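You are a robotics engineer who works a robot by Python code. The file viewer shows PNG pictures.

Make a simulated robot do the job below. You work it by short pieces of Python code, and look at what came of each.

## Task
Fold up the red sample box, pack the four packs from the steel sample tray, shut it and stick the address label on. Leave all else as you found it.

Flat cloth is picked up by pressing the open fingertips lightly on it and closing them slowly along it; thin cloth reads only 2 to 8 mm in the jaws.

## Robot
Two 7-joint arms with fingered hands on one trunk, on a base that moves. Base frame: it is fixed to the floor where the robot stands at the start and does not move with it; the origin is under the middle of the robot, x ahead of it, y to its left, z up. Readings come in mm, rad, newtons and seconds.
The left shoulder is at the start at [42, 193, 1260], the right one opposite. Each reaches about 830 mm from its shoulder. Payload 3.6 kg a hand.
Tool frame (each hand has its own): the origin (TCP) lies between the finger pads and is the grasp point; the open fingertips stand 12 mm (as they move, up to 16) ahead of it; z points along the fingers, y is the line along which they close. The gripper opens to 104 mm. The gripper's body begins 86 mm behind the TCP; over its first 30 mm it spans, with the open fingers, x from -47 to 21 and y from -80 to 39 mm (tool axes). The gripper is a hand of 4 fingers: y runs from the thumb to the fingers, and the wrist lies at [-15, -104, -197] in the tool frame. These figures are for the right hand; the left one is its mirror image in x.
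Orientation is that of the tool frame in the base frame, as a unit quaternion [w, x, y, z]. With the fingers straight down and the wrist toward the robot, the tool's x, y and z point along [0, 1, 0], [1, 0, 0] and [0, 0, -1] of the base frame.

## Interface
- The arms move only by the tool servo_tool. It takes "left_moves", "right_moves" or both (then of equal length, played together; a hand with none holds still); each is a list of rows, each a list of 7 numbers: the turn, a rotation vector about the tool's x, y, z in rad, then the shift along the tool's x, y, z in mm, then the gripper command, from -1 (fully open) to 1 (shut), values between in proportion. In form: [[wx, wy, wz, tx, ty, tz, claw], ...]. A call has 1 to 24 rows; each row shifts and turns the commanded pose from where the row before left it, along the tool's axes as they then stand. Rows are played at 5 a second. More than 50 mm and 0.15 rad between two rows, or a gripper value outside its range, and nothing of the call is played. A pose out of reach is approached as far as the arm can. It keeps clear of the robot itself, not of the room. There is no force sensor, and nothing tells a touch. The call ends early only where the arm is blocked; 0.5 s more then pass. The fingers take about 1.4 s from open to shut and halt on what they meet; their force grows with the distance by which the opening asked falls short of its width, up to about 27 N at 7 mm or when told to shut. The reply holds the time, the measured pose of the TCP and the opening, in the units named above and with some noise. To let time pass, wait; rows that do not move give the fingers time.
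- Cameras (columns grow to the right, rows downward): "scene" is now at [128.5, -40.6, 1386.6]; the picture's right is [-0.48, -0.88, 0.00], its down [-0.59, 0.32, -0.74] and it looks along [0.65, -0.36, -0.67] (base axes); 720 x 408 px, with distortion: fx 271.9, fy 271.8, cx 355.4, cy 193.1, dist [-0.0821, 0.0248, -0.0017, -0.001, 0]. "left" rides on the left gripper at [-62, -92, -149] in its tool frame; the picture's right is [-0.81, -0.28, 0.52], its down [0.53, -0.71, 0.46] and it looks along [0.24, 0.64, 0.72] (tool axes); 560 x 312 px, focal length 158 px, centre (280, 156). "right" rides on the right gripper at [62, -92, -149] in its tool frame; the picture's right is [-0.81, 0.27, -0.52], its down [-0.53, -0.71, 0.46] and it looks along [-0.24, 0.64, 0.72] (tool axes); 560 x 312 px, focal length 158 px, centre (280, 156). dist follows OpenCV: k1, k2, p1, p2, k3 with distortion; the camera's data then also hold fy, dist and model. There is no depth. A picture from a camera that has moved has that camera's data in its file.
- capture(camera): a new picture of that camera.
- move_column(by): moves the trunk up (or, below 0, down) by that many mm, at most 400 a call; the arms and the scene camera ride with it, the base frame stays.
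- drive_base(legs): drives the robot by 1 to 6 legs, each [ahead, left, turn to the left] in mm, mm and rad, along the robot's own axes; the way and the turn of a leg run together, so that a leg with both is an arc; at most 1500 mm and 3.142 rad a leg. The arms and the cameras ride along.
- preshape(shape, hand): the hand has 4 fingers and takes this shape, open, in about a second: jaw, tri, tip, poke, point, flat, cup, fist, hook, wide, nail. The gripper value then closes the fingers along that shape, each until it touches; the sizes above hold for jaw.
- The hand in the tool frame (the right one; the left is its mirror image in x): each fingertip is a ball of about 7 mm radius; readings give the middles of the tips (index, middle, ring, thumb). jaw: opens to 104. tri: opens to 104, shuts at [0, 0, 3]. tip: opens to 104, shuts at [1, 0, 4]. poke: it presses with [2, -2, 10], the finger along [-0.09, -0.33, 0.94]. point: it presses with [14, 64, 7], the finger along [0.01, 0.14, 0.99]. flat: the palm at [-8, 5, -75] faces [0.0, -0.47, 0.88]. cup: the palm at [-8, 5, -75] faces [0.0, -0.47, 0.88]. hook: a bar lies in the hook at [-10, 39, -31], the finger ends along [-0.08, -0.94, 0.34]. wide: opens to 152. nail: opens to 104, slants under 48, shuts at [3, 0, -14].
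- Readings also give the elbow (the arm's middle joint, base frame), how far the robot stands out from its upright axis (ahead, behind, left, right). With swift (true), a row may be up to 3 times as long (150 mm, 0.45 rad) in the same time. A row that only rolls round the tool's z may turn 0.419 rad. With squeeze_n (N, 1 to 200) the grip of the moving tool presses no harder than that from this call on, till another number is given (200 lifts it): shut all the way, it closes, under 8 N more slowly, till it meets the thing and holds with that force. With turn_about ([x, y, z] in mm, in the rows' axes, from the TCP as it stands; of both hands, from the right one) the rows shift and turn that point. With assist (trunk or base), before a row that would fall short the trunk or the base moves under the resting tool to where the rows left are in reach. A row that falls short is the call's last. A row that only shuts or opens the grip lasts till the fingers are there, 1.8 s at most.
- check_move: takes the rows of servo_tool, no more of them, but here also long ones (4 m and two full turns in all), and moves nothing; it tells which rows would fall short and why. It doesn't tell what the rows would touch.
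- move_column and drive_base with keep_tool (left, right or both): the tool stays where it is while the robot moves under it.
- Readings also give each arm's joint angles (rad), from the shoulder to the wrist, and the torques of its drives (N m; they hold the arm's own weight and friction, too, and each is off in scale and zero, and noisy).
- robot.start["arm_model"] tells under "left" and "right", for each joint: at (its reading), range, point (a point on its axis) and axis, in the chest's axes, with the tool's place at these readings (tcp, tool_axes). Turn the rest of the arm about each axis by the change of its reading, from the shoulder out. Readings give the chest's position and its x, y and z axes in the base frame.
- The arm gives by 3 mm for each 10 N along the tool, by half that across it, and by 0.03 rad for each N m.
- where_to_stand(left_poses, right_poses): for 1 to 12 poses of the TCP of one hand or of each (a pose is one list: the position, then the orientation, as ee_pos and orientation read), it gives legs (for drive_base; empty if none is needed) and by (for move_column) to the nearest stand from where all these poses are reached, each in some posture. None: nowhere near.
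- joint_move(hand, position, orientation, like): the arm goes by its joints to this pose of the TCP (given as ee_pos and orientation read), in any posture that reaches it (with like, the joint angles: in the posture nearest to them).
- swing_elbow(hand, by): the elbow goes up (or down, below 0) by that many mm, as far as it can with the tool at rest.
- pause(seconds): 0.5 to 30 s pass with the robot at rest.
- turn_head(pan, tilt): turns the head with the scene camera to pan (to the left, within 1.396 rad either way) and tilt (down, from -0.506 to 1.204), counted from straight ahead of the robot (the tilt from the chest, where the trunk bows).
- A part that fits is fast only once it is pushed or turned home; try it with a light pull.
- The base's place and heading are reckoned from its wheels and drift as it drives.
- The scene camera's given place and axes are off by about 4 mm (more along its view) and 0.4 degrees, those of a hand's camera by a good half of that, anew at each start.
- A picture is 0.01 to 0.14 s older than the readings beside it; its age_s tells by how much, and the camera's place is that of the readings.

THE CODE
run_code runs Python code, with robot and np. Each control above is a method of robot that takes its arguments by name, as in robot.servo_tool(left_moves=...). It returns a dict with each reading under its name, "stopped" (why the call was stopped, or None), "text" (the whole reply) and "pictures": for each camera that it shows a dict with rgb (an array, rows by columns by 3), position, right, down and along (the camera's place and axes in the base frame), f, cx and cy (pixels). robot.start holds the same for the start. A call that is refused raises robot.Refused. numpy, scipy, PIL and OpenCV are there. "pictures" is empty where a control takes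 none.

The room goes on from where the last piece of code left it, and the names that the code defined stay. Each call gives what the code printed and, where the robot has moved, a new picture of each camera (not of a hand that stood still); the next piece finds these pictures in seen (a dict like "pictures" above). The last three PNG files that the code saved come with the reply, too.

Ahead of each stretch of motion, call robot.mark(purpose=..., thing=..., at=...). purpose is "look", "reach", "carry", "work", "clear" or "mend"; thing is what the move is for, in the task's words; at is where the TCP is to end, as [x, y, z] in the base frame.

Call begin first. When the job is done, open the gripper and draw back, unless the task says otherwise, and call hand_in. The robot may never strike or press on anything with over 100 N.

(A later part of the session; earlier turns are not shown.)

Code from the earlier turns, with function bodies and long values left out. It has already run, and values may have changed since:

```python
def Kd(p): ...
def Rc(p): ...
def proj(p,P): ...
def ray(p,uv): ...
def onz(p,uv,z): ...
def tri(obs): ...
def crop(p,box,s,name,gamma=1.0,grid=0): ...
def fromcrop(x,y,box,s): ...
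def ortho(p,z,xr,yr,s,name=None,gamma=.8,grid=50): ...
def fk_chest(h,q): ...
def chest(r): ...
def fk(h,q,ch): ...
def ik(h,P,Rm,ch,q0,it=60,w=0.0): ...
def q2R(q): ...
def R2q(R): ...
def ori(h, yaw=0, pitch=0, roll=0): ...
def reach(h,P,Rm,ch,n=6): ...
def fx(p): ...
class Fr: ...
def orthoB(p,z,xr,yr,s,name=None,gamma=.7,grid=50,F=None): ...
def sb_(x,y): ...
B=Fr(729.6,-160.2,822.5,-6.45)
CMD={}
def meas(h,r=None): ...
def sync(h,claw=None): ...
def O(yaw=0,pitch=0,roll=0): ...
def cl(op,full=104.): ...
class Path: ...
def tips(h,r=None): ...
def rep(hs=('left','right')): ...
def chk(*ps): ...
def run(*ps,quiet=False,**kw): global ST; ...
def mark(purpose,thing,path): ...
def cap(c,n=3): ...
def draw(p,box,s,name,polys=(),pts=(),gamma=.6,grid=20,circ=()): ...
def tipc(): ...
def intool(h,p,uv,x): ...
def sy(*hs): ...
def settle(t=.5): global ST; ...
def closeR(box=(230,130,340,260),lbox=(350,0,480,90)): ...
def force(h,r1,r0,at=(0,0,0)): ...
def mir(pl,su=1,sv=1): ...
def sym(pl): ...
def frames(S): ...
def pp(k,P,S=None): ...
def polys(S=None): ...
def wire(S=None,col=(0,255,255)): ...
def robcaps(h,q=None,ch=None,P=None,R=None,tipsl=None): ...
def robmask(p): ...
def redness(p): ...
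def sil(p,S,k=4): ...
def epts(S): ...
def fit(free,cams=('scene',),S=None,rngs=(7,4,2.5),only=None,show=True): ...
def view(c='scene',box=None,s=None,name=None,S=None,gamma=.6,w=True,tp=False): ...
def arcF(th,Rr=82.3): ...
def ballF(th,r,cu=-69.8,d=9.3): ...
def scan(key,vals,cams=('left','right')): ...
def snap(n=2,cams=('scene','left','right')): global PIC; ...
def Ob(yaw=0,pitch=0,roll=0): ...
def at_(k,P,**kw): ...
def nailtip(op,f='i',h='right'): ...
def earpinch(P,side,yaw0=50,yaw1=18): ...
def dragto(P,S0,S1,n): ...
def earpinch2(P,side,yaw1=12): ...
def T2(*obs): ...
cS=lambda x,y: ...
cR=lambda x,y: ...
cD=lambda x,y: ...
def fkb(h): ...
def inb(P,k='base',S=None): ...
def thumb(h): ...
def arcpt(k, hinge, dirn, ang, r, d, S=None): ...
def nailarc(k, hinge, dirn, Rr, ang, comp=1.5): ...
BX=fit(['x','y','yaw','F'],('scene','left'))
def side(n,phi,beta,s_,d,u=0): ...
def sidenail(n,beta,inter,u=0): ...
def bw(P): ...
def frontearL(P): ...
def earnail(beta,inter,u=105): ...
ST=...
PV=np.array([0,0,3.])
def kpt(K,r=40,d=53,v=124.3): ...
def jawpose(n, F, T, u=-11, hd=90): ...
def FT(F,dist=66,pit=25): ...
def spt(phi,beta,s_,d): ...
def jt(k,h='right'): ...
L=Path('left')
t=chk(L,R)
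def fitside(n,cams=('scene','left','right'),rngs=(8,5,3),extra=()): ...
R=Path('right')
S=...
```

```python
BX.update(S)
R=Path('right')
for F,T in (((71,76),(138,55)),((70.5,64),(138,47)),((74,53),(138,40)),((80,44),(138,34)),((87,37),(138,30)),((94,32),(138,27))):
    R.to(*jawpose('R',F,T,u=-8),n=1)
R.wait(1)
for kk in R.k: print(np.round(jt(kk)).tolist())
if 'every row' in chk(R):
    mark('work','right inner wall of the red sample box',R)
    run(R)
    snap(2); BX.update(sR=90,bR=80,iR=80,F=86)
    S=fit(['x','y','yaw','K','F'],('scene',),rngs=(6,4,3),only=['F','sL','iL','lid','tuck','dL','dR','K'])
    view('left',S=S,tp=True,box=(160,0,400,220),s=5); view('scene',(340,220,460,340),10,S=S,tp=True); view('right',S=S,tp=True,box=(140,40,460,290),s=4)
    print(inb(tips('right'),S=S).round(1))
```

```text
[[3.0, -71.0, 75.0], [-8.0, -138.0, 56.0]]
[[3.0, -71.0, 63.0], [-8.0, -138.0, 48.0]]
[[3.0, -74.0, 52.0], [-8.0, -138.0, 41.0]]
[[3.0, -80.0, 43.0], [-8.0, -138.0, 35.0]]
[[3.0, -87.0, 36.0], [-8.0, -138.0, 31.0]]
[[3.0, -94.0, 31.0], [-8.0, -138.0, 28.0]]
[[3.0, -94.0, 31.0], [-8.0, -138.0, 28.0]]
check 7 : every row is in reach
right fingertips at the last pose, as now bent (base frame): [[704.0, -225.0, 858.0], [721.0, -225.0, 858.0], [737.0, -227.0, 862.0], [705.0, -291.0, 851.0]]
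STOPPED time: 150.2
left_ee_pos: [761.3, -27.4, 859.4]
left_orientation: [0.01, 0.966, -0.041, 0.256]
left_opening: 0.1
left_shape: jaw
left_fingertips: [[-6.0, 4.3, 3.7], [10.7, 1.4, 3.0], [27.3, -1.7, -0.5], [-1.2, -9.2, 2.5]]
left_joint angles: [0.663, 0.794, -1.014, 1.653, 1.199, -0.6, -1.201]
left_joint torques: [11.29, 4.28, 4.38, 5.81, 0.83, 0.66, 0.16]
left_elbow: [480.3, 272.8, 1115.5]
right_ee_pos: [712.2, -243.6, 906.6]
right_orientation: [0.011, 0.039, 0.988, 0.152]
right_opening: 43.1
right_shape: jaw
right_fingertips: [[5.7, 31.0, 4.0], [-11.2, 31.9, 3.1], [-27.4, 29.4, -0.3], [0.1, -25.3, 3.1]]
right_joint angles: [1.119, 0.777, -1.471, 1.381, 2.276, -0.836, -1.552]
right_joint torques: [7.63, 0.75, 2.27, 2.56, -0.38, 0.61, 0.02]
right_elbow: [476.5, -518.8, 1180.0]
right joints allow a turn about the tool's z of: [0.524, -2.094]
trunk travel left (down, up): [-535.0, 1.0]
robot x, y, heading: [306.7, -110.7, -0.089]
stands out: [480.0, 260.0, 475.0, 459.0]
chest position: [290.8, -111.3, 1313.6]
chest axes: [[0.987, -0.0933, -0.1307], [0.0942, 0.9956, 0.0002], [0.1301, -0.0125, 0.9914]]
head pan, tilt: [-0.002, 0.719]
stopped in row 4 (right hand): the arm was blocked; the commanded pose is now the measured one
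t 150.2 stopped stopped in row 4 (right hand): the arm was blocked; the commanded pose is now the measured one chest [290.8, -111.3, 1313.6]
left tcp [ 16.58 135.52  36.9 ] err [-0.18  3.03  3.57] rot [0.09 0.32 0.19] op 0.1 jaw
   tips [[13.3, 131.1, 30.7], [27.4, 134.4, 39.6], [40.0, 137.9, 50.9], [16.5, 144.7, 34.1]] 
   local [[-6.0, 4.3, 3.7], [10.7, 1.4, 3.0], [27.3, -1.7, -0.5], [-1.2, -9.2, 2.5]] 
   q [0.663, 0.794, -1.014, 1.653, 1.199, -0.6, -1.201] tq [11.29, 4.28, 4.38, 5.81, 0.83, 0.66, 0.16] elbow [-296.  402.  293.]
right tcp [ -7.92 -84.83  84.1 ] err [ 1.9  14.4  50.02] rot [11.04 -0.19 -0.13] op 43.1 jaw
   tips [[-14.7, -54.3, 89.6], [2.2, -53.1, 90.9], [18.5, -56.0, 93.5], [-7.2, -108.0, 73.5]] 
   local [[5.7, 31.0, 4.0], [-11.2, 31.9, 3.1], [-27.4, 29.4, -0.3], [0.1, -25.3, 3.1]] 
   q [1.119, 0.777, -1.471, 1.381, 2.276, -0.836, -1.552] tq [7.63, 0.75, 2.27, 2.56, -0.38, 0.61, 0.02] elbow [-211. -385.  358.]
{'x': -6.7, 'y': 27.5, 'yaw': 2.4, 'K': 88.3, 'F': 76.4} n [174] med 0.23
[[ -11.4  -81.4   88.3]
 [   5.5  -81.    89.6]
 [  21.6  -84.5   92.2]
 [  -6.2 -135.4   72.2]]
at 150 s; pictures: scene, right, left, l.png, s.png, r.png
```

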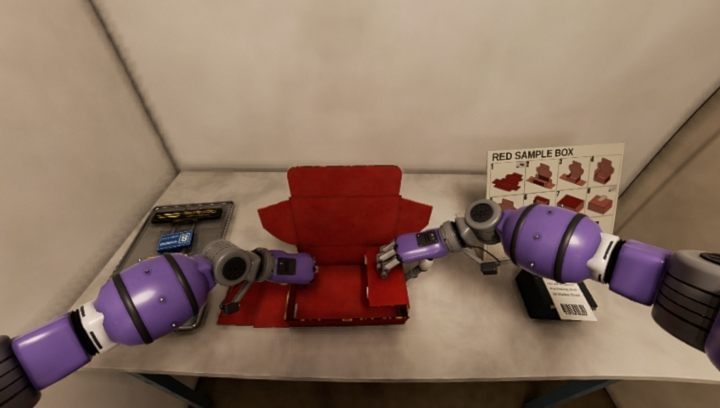

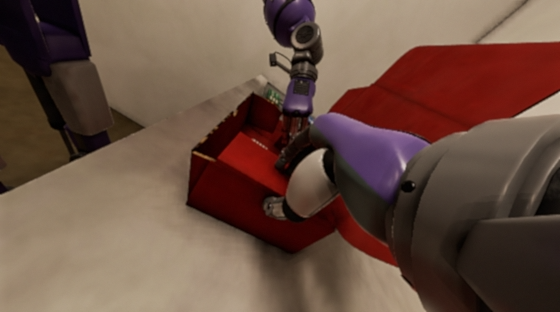

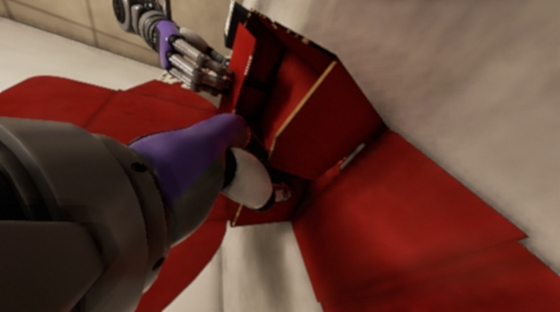

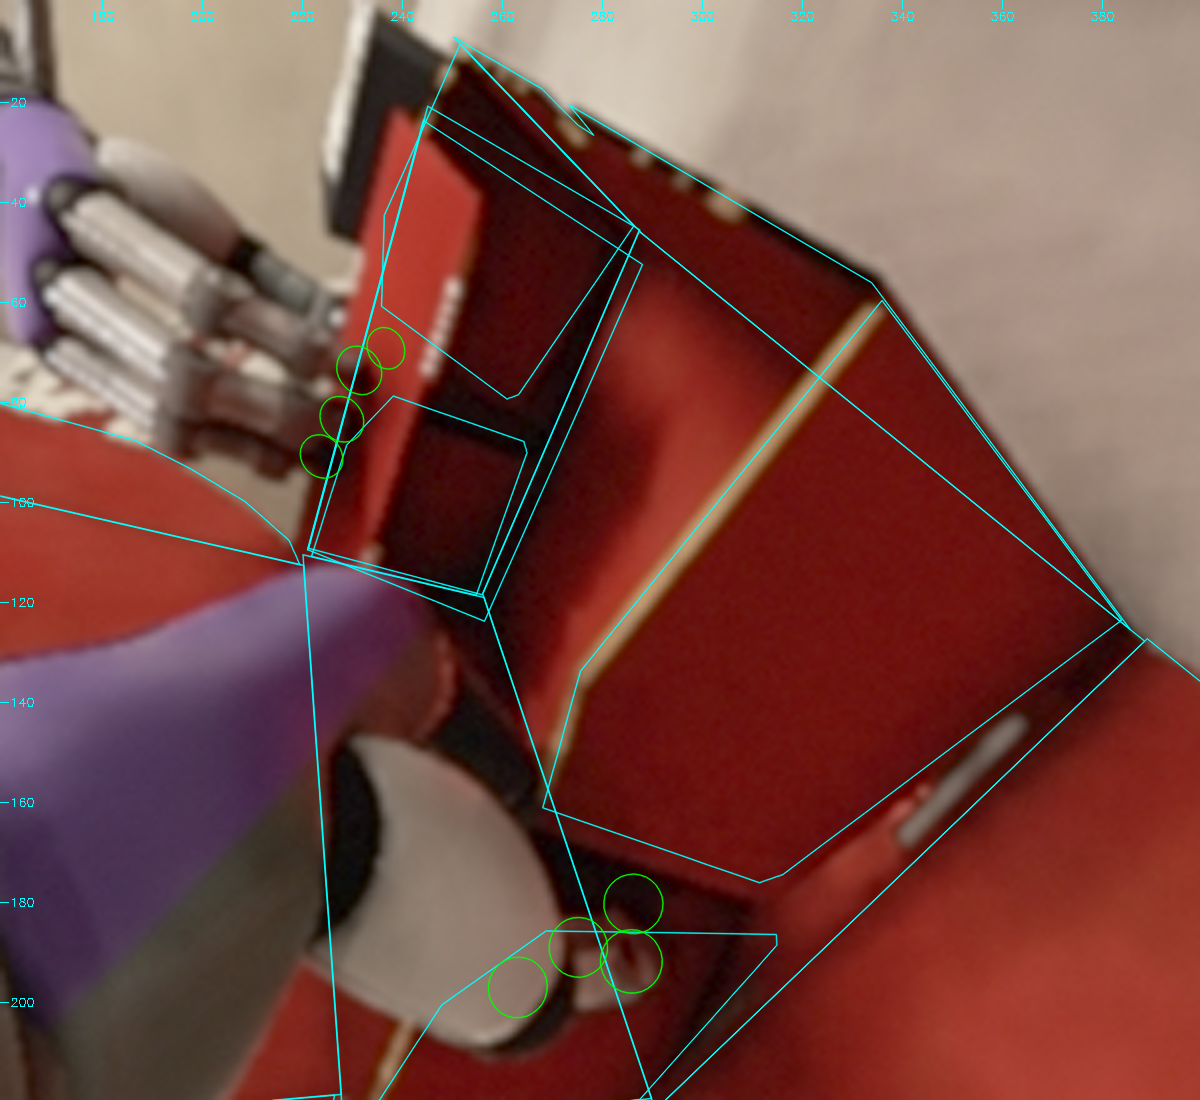

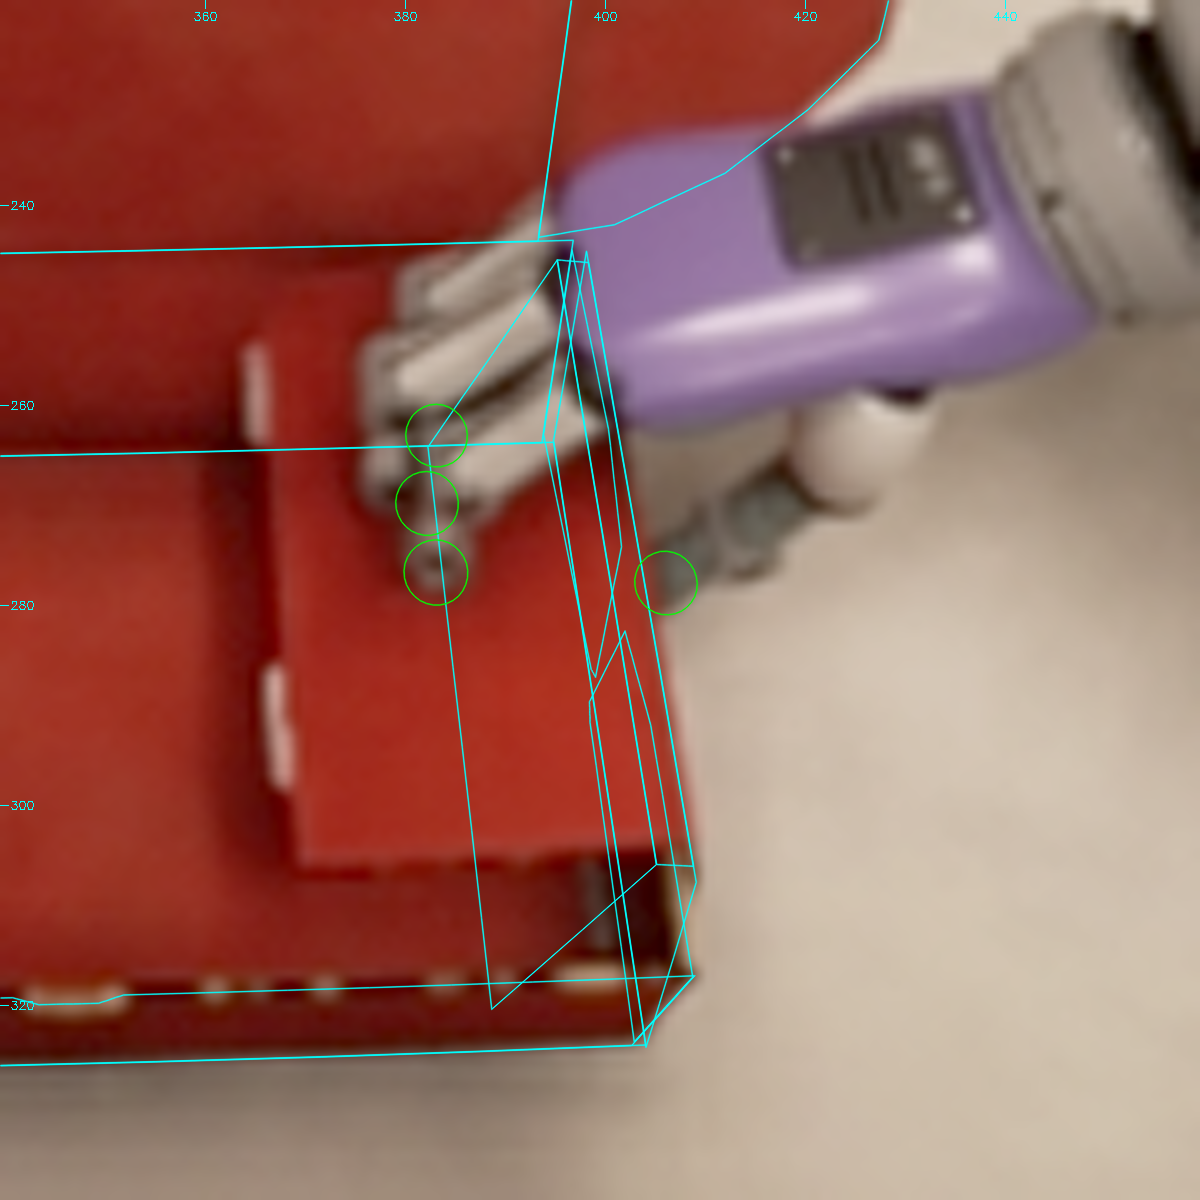

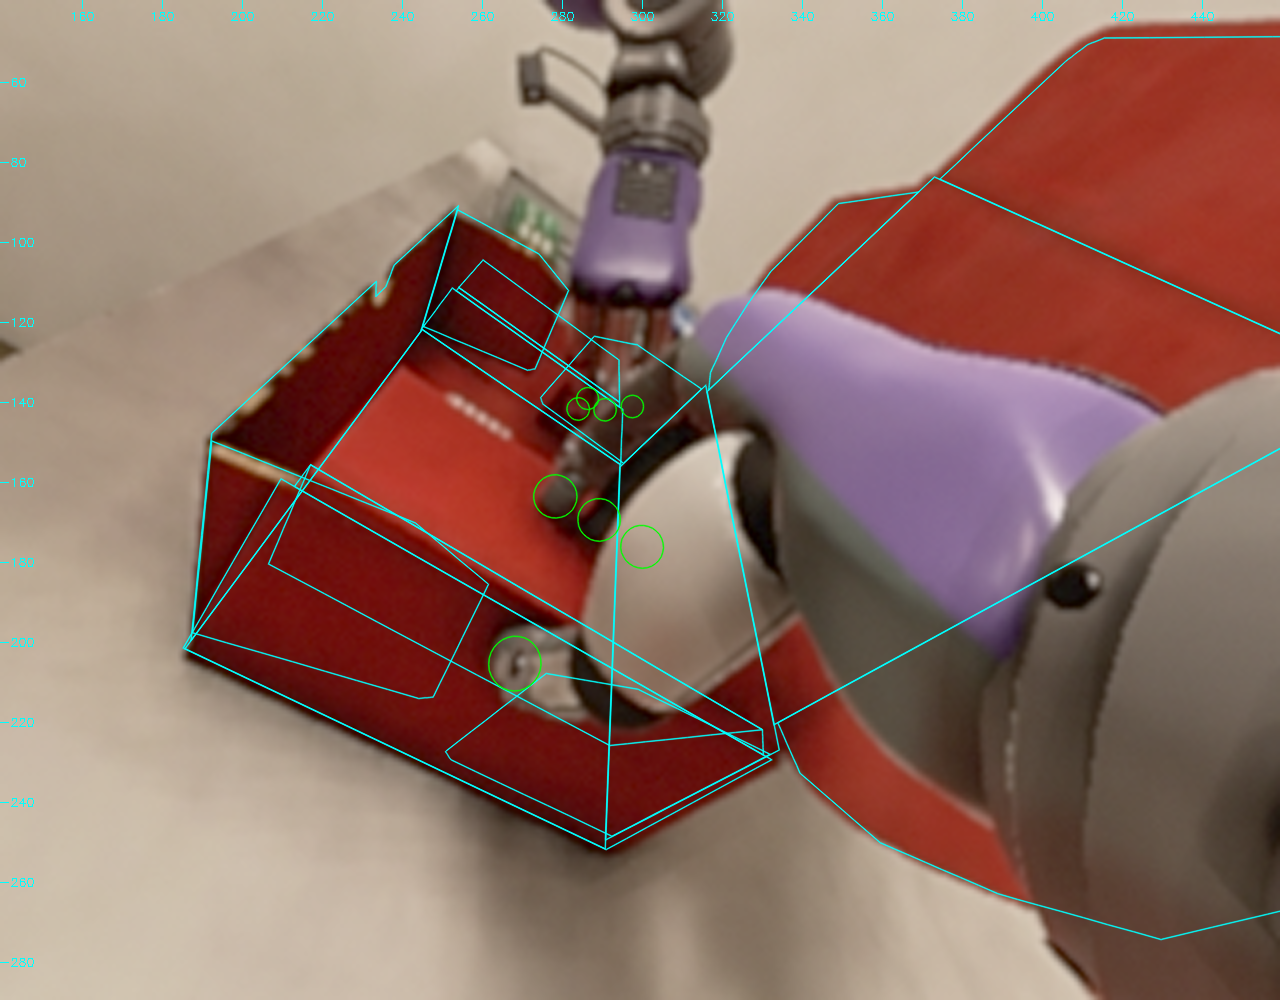

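```python
BX.update(x=S['x'],y=S['y'],yaw=S['yaw'],K=S['K'],F=76.4,sR=89,bR=15,iR=85)
S=fit(['sR','bR','iR'],('left','right','scene'),rngs=(5,3,2))
view('right',S=S,tp=True,box=(170,110,350,270),s=7)
print('front ear corner',inb(pp('eFR',(-157.5,-177),S)).round(1),'crease2',inb(pp('iR',(0,-218),S)).round(1))
# re-sync the right hand's commanded pose after the stop
p,Rm=meas('right'); CMD['right']=[(p+B.w(fkb('right')))/2,Rm,cl(43.5)]
def jp(u,v,z,hd,pit,op): return bw((u,v,z)),Ob(hd,pit),cl(op)
R=Path('right'); L=Path('left')
R.to(*jawpose('R',(100,101),(157,79),u=-24,hd=86),n=1).to(*jawpose('R',(120,112),(177,90),u=-58,hd=80),n=1)
R.to(*jp(-100,-150,108,73,21,47),n=1).to(*jp(-136,-128,106,66,20,47),n=1).to(*jp(-160,-90,98,59,20,47),n=1)
R.to(*jp(-172,10,70,45,20,47),n=3).to(*jp(-166,36,62,45,20,47),n=1)
RG=np.array([-27.5,31,0.5])
print(inb(R.p+R.R@RG))
for u_ in (-112,-103,-98): R.to(bw((u_,45,69)),n=1,at=RG)
R.wait(1)
L.wait(4).to(L.p+L.R@PV+[-3,14,1.5],Ob(-90,0,35),n=5,at=PV)
for kk in R.k: print(np.round(jt(kk)).tolist())
t=chk(L,R)
```

```text
{'sR': 88.9, 'bR': 14.8, 'iR': 112.3} n [99, 118, 255] med 0.35
front ear corner [ -48.8 -123.5   86.5] crease2 [  -0.  -128.2   89.3]
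[-125.84   37.27   72.13]
[[-11.0, -101.0, 100.0], [-26.0, -157.0, 80.0]]
[[-42.0, -122.0, 111.0], [-63.0, -177.0, 91.0]]
[[-81.0, -125.0, 115.0], [-108.0, -177.0, 95.0]]
[[-114.0, -105.0, 113.0], [-148.0, -154.0, 93.0]]
[[-135.0, -70.0, 105.0], [-175.0, -114.0, 85.0]]
[[-138.0, -39.0, 95.0], [-180.0, -80.0, 76.0]]
[[-140.0, -8.0, 86.0], [-186.0, -45.0, 66.0]]
[[-143.0, 23.0, 77.0], [-192.0, -10.0, 57.0]]
[[-137.0, 49.0, 69.0], [-186.0, 16.0, 49.0]]
[[-123.0, 57.0, 66.0], [-172.0, 24.0, 46.0]]
[[-114.0, 57.0, 66.0], [-163.0, 24.0, 46.0]]
[[-109.0, 57.0, 66.0], [-158.0, 24.0, 46.0]]
[[-109.0, 57.0, 66.0], [-158.0, 24.0, 46.0]]
check 13 : every row is in reach
left fingertips at the last pose, as now bent (base frame): [[757.0, -21.0, 852.0], [770.0, -20.0, 864.0], [781.0, -16.0, 876.0], [760.0, -8.0, 857.0]]
right fingertips at the last pose, as now bent (base frame): [[609.0, -57.0, 880.0], [620.0, -69.0, 881.0], [627.0, -85.0, 883.0], [575.0, -94.0, 864.0]]
at 150 s; pictures: scene, r.png
```

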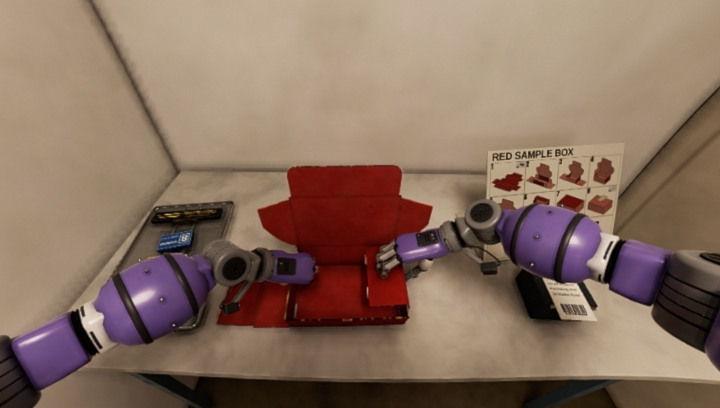

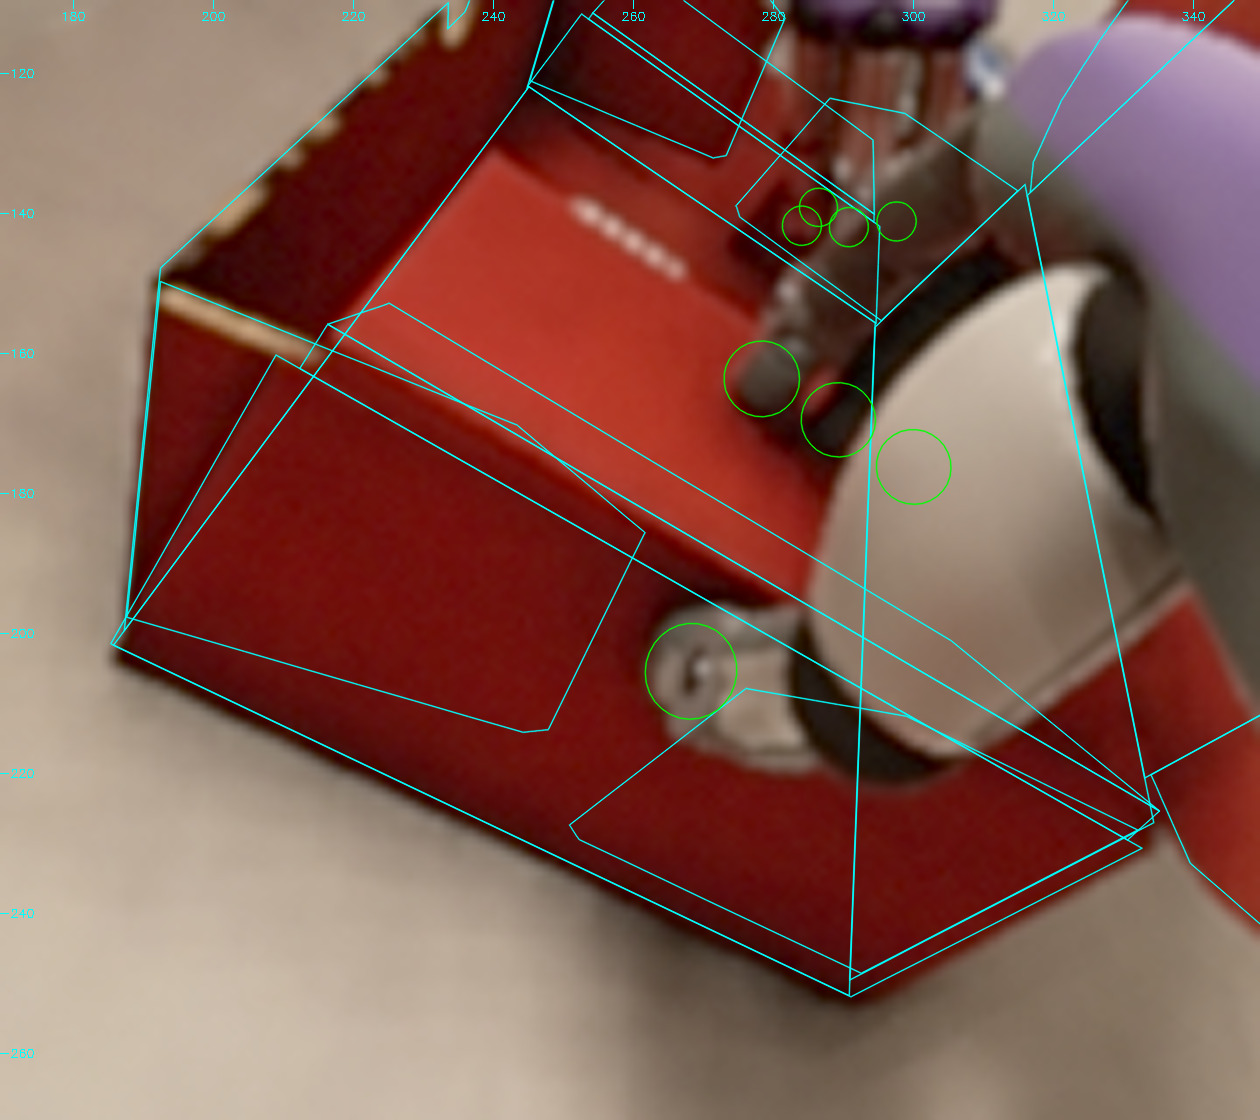

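```python
mark('mend','front wall of the red sample box',R)
run(L,R)
snap(2); BX.update(sR=43,bR=20,iR=48,F=88)
S=fit(['x','y','yaw','K','F'],('scene',),rngs=(6,4,3),only=['F','sL','iL','lid','tuck','dL','dR','K'])
S=fit(['sR','iR'],('scene',),S=S,rngs=(10,6,3))
view('left',S=S,tp=True); view('scene',(210,150,480,385),5,S=S,tp=True); view('right',S=S,tp=True)
print(inb(tips('left'),S=S).round(1),inb(tips('right'),S=S).round(1))
```

```text
t 155.3 stopped None chest [288.0, -110.9, 1314.2]
left tcp [ 11.91 144.75  39.3 ] err [-1.62 -1.7   4.61] rot [-0.43  0.53 -0.06] op 0.1 jaw
   tips [[9.5, 141.7, 32.4], [22.7, 141.7, 43.1], [34.5, 145.3, 53.9], [12.4, 153.5, 37.4]] 
   local [[-6.0, 2.9, 4.3], [10.9, 3.5, 2.9], [26.9, 0.5, 0.7], [-0.4, -8.7, 2.0]] 
   q [0.6, 0.838, -1.002, 1.691, 1.148, -0.501, -1.208] tq [11.04, 7.8, 4.67, 4.45, 0.18, 0.7, 0.09] elbow [-313.  410.  295.]
right tcp [-147.68   65.42   50.8 ] err [-1.08  0.07 -9.37] rot [-1.6  -0.06 -0.15] op 46.6 jaw
   tips [[-131.4, 91.1, 56.5], [-119.9, 80.3, 56.9], [-107.4, 68.1, 61.9], [-166.9, 43.9, 37.7]] 
   local [[5.3, 30.2, 4.2], [-10.4, 30.1, 4.0], [-28.0, 31.1, -0.5], [-0.2, -31.5, 3.1]] 
   q [1.189, 0.471, -2.164, 2.065, 2.754, 0.995, -1.477] tq [6.92, 0.64, 3.37, 5.44, -0.77, 0.16, 0.1] elbow [-174. -310.  335.]
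{'x': -11.0, 'y': 30.8, 'yaw': 1.2, 'K': 86.0, 'F': 88.0} n [143] med 0.3
{'sR': 44.8, 'iR': 21.7} n [200] med 0.31
[[ 22.7 110.5  31.1]
 [ 35.9 110.2  41.8]
 [ 47.8 113.6  52.6]
 [ 25.8 122.2  36.1]] [[-119.1   62.7   55.2]
 [-107.9   51.7   55.6]
 [ -95.7   39.2   60.6]
 [-155.6   16.3   36.4]]
at 155 s; pictures: scene, right, left, l.png, s.png, r.png
```

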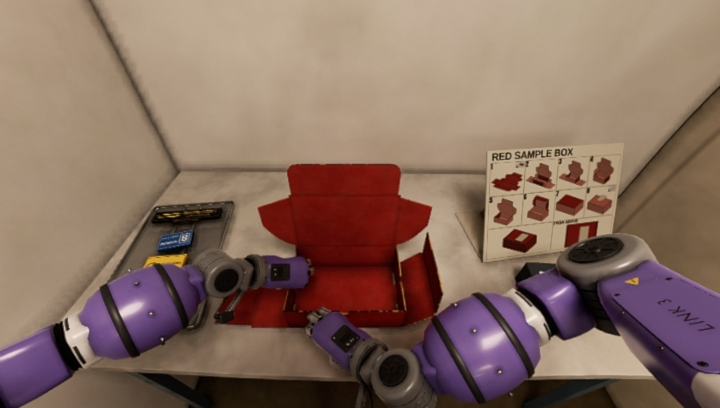

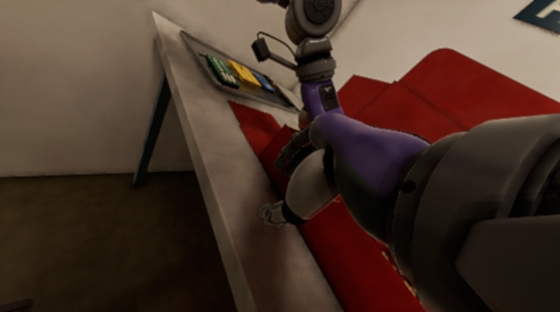

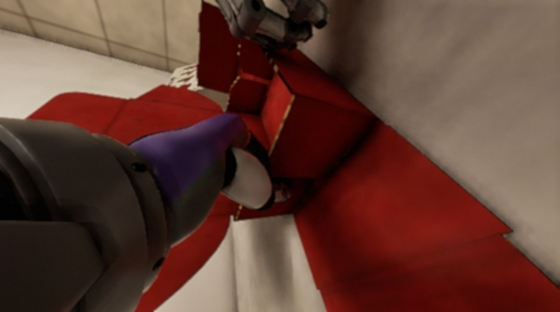

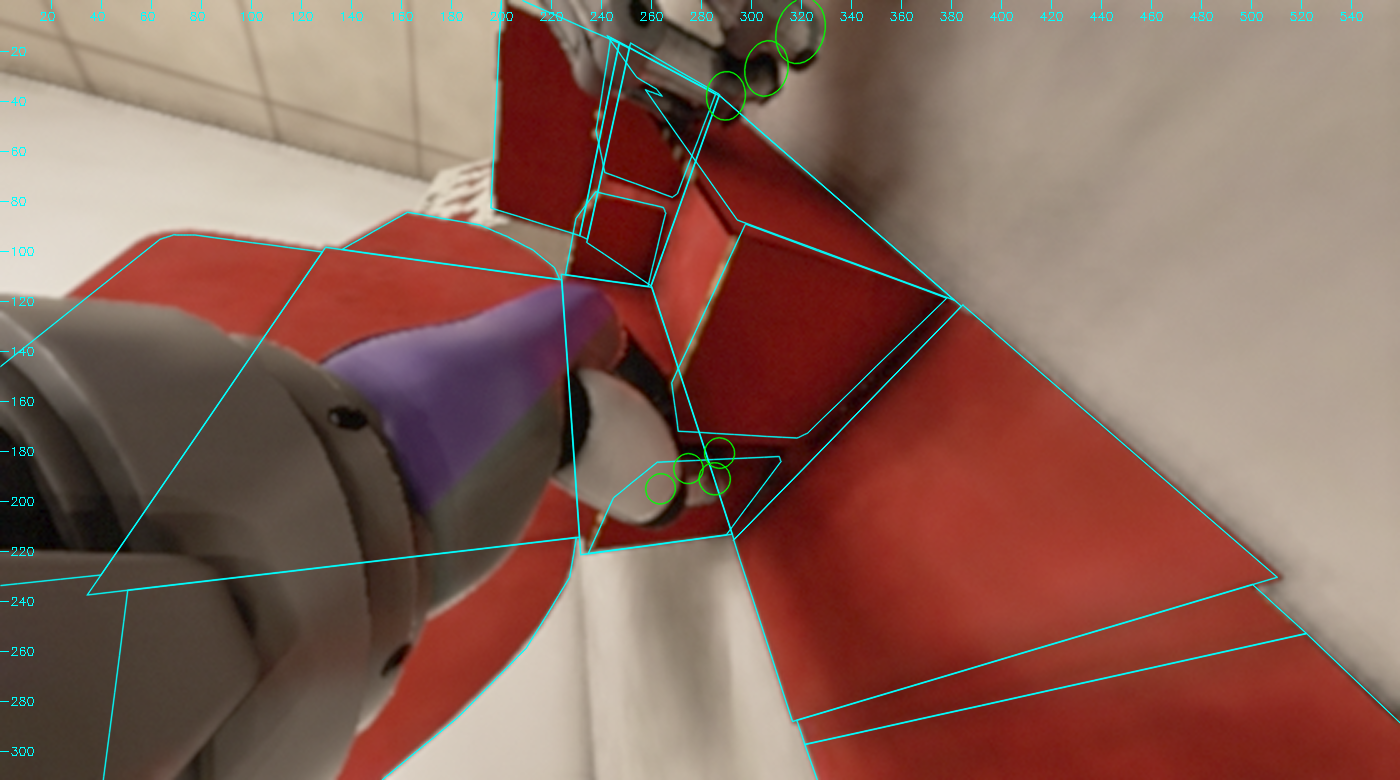

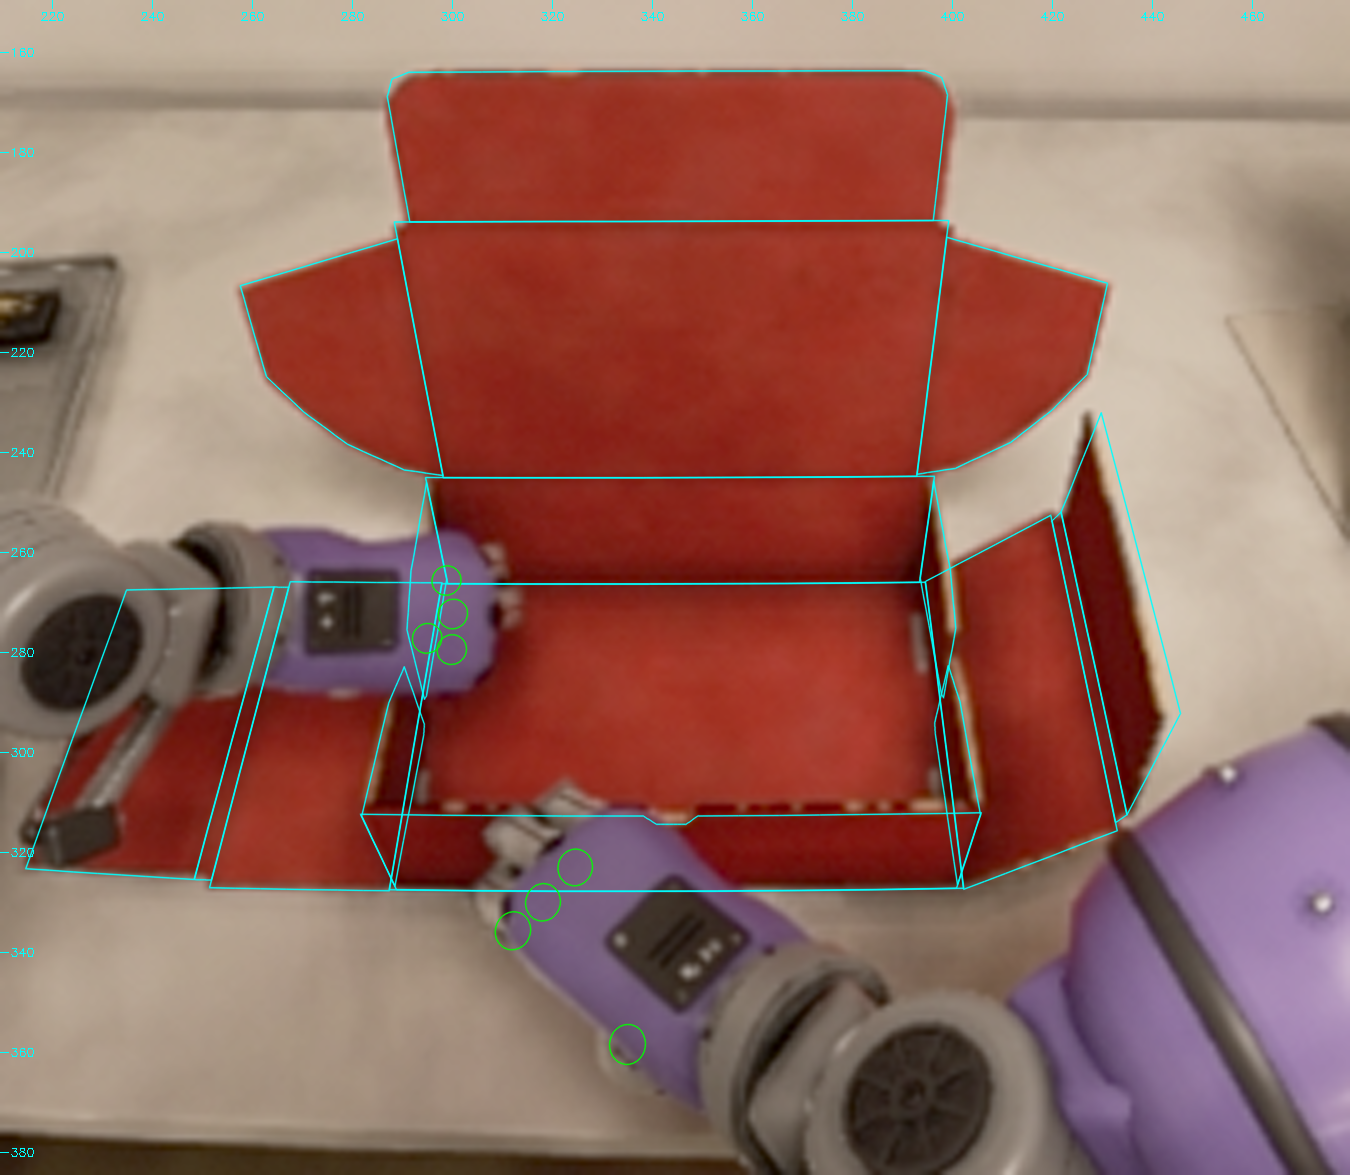

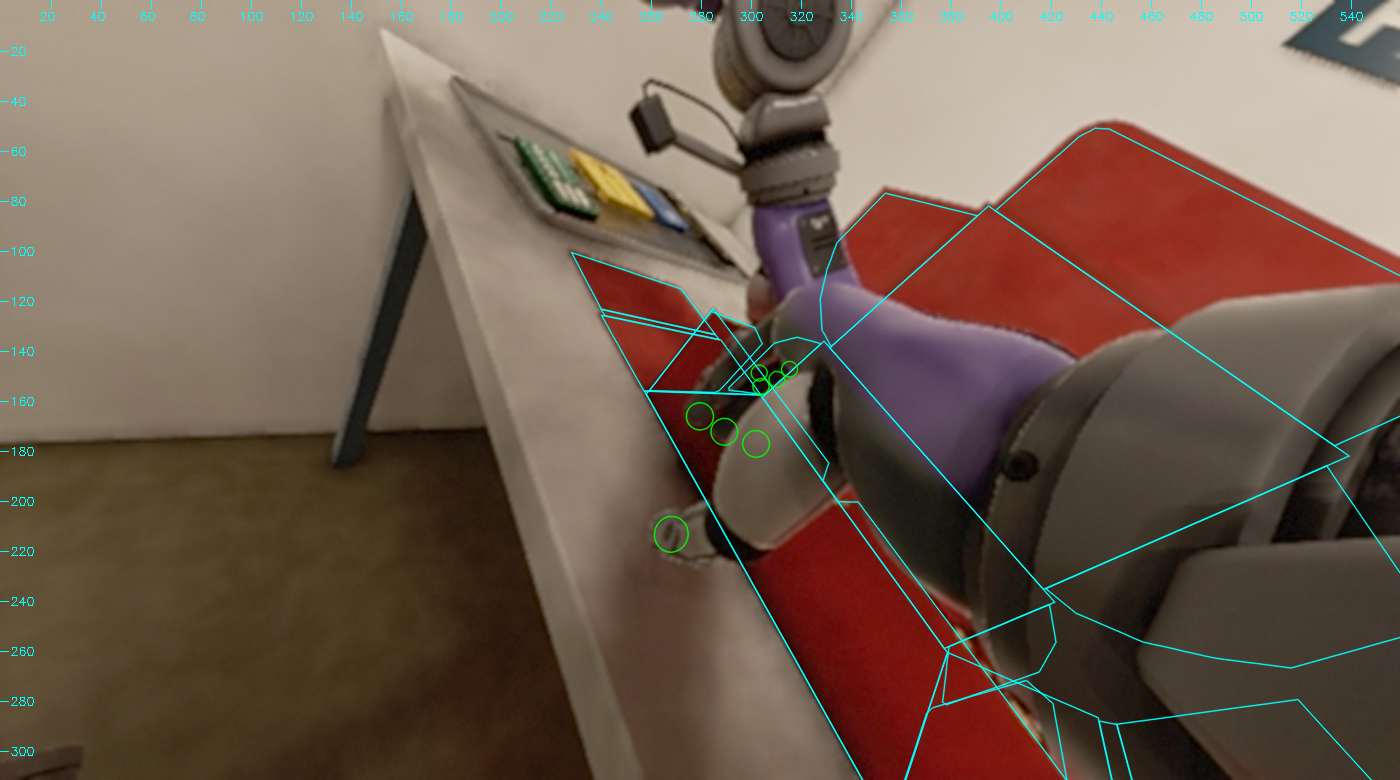

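```python
BX.update(S); BX.update(F=90,bR=20,iR=27,eKL=100)
p,Rm=meas('right'); print(B.b(p),fkb('right')); CMD['right']=[(p+B.w(fkb('right')))/2,Rm,CMD['right'][2]]
r1=ST
L=Path('left'); L.to(L.p+L.R@PV+[0,8,-0.5],Ob(-90,0,46),n=4,at=PV).wait(1)
if 'every row' in chk(L):
    mark('mend','front-left ear of the red sample box',L)
    run(L)
    snap(2)
    S=fit(['x','y','yaw','K'],('scene',),rngs=(6,4,3),only=['F','sL','iL','lid','tuck','dL','dR','K'])
    view('left',S=S,tp=True,box=(180,40,400,250),s=5.5); view('scene',(240,220,360,340),10,S=S,tp=True); view('right',S=S,tp=True,box=(240,70,360,190),s=9)
    print(inb(tips('left'),S=S).round(1))
```

```text
[-147.68   65.42   50.8 ] [-147.88   65.93   50.23]
check 5 : every row is in reach
left fingertips at the last pose, as now bent (base frame): [[758.0, -12.0, 852.0], [769.0, -13.0, 865.0], [779.0, -12.0, 878.0], [762.0, 0.0, 857.0]]
t 156.5 stopped None chest [287.8, -110.9, 1314.2]
left tcp [ 11.1  153.72  37.8 ] err [-2.   -0.76  3.98] rot [-0.2   0.4   0.11] op 0.1 jaw
   tips [[10.0, 150.8, 30.5], [20.9, 150.5, 43.6], [30.4, 153.7, 56.5], [12.1, 162.4, 36.1]] 
   local [[-6.0, 2.9, 4.3], [10.9, 3.5, 2.9], [26.9, 0.5, 0.7], [-0.4, -8.7, 2.0]] 
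   q [0.499, 0.874, -0.99, 1.721, 1.019, -0.291, -1.262] tq [10.63, 9.41, 4.24, 4.94, 0.11, 1.04, 0.05] elbow [-337.  417.  292.]
{'x': -3.5, 'y': 35.5, 'yaw': 3.5, 'K': 90.4} n [142] med 0.27
[[ 20.6 114.2  29.2]
 [ 31.4 113.2  42.3]
 [ 41.1 115.9  55.2]
 [ 23.3 125.7  34.8]]
at 157 s; pictures: scene, left, l.png, s.png, r.png
```

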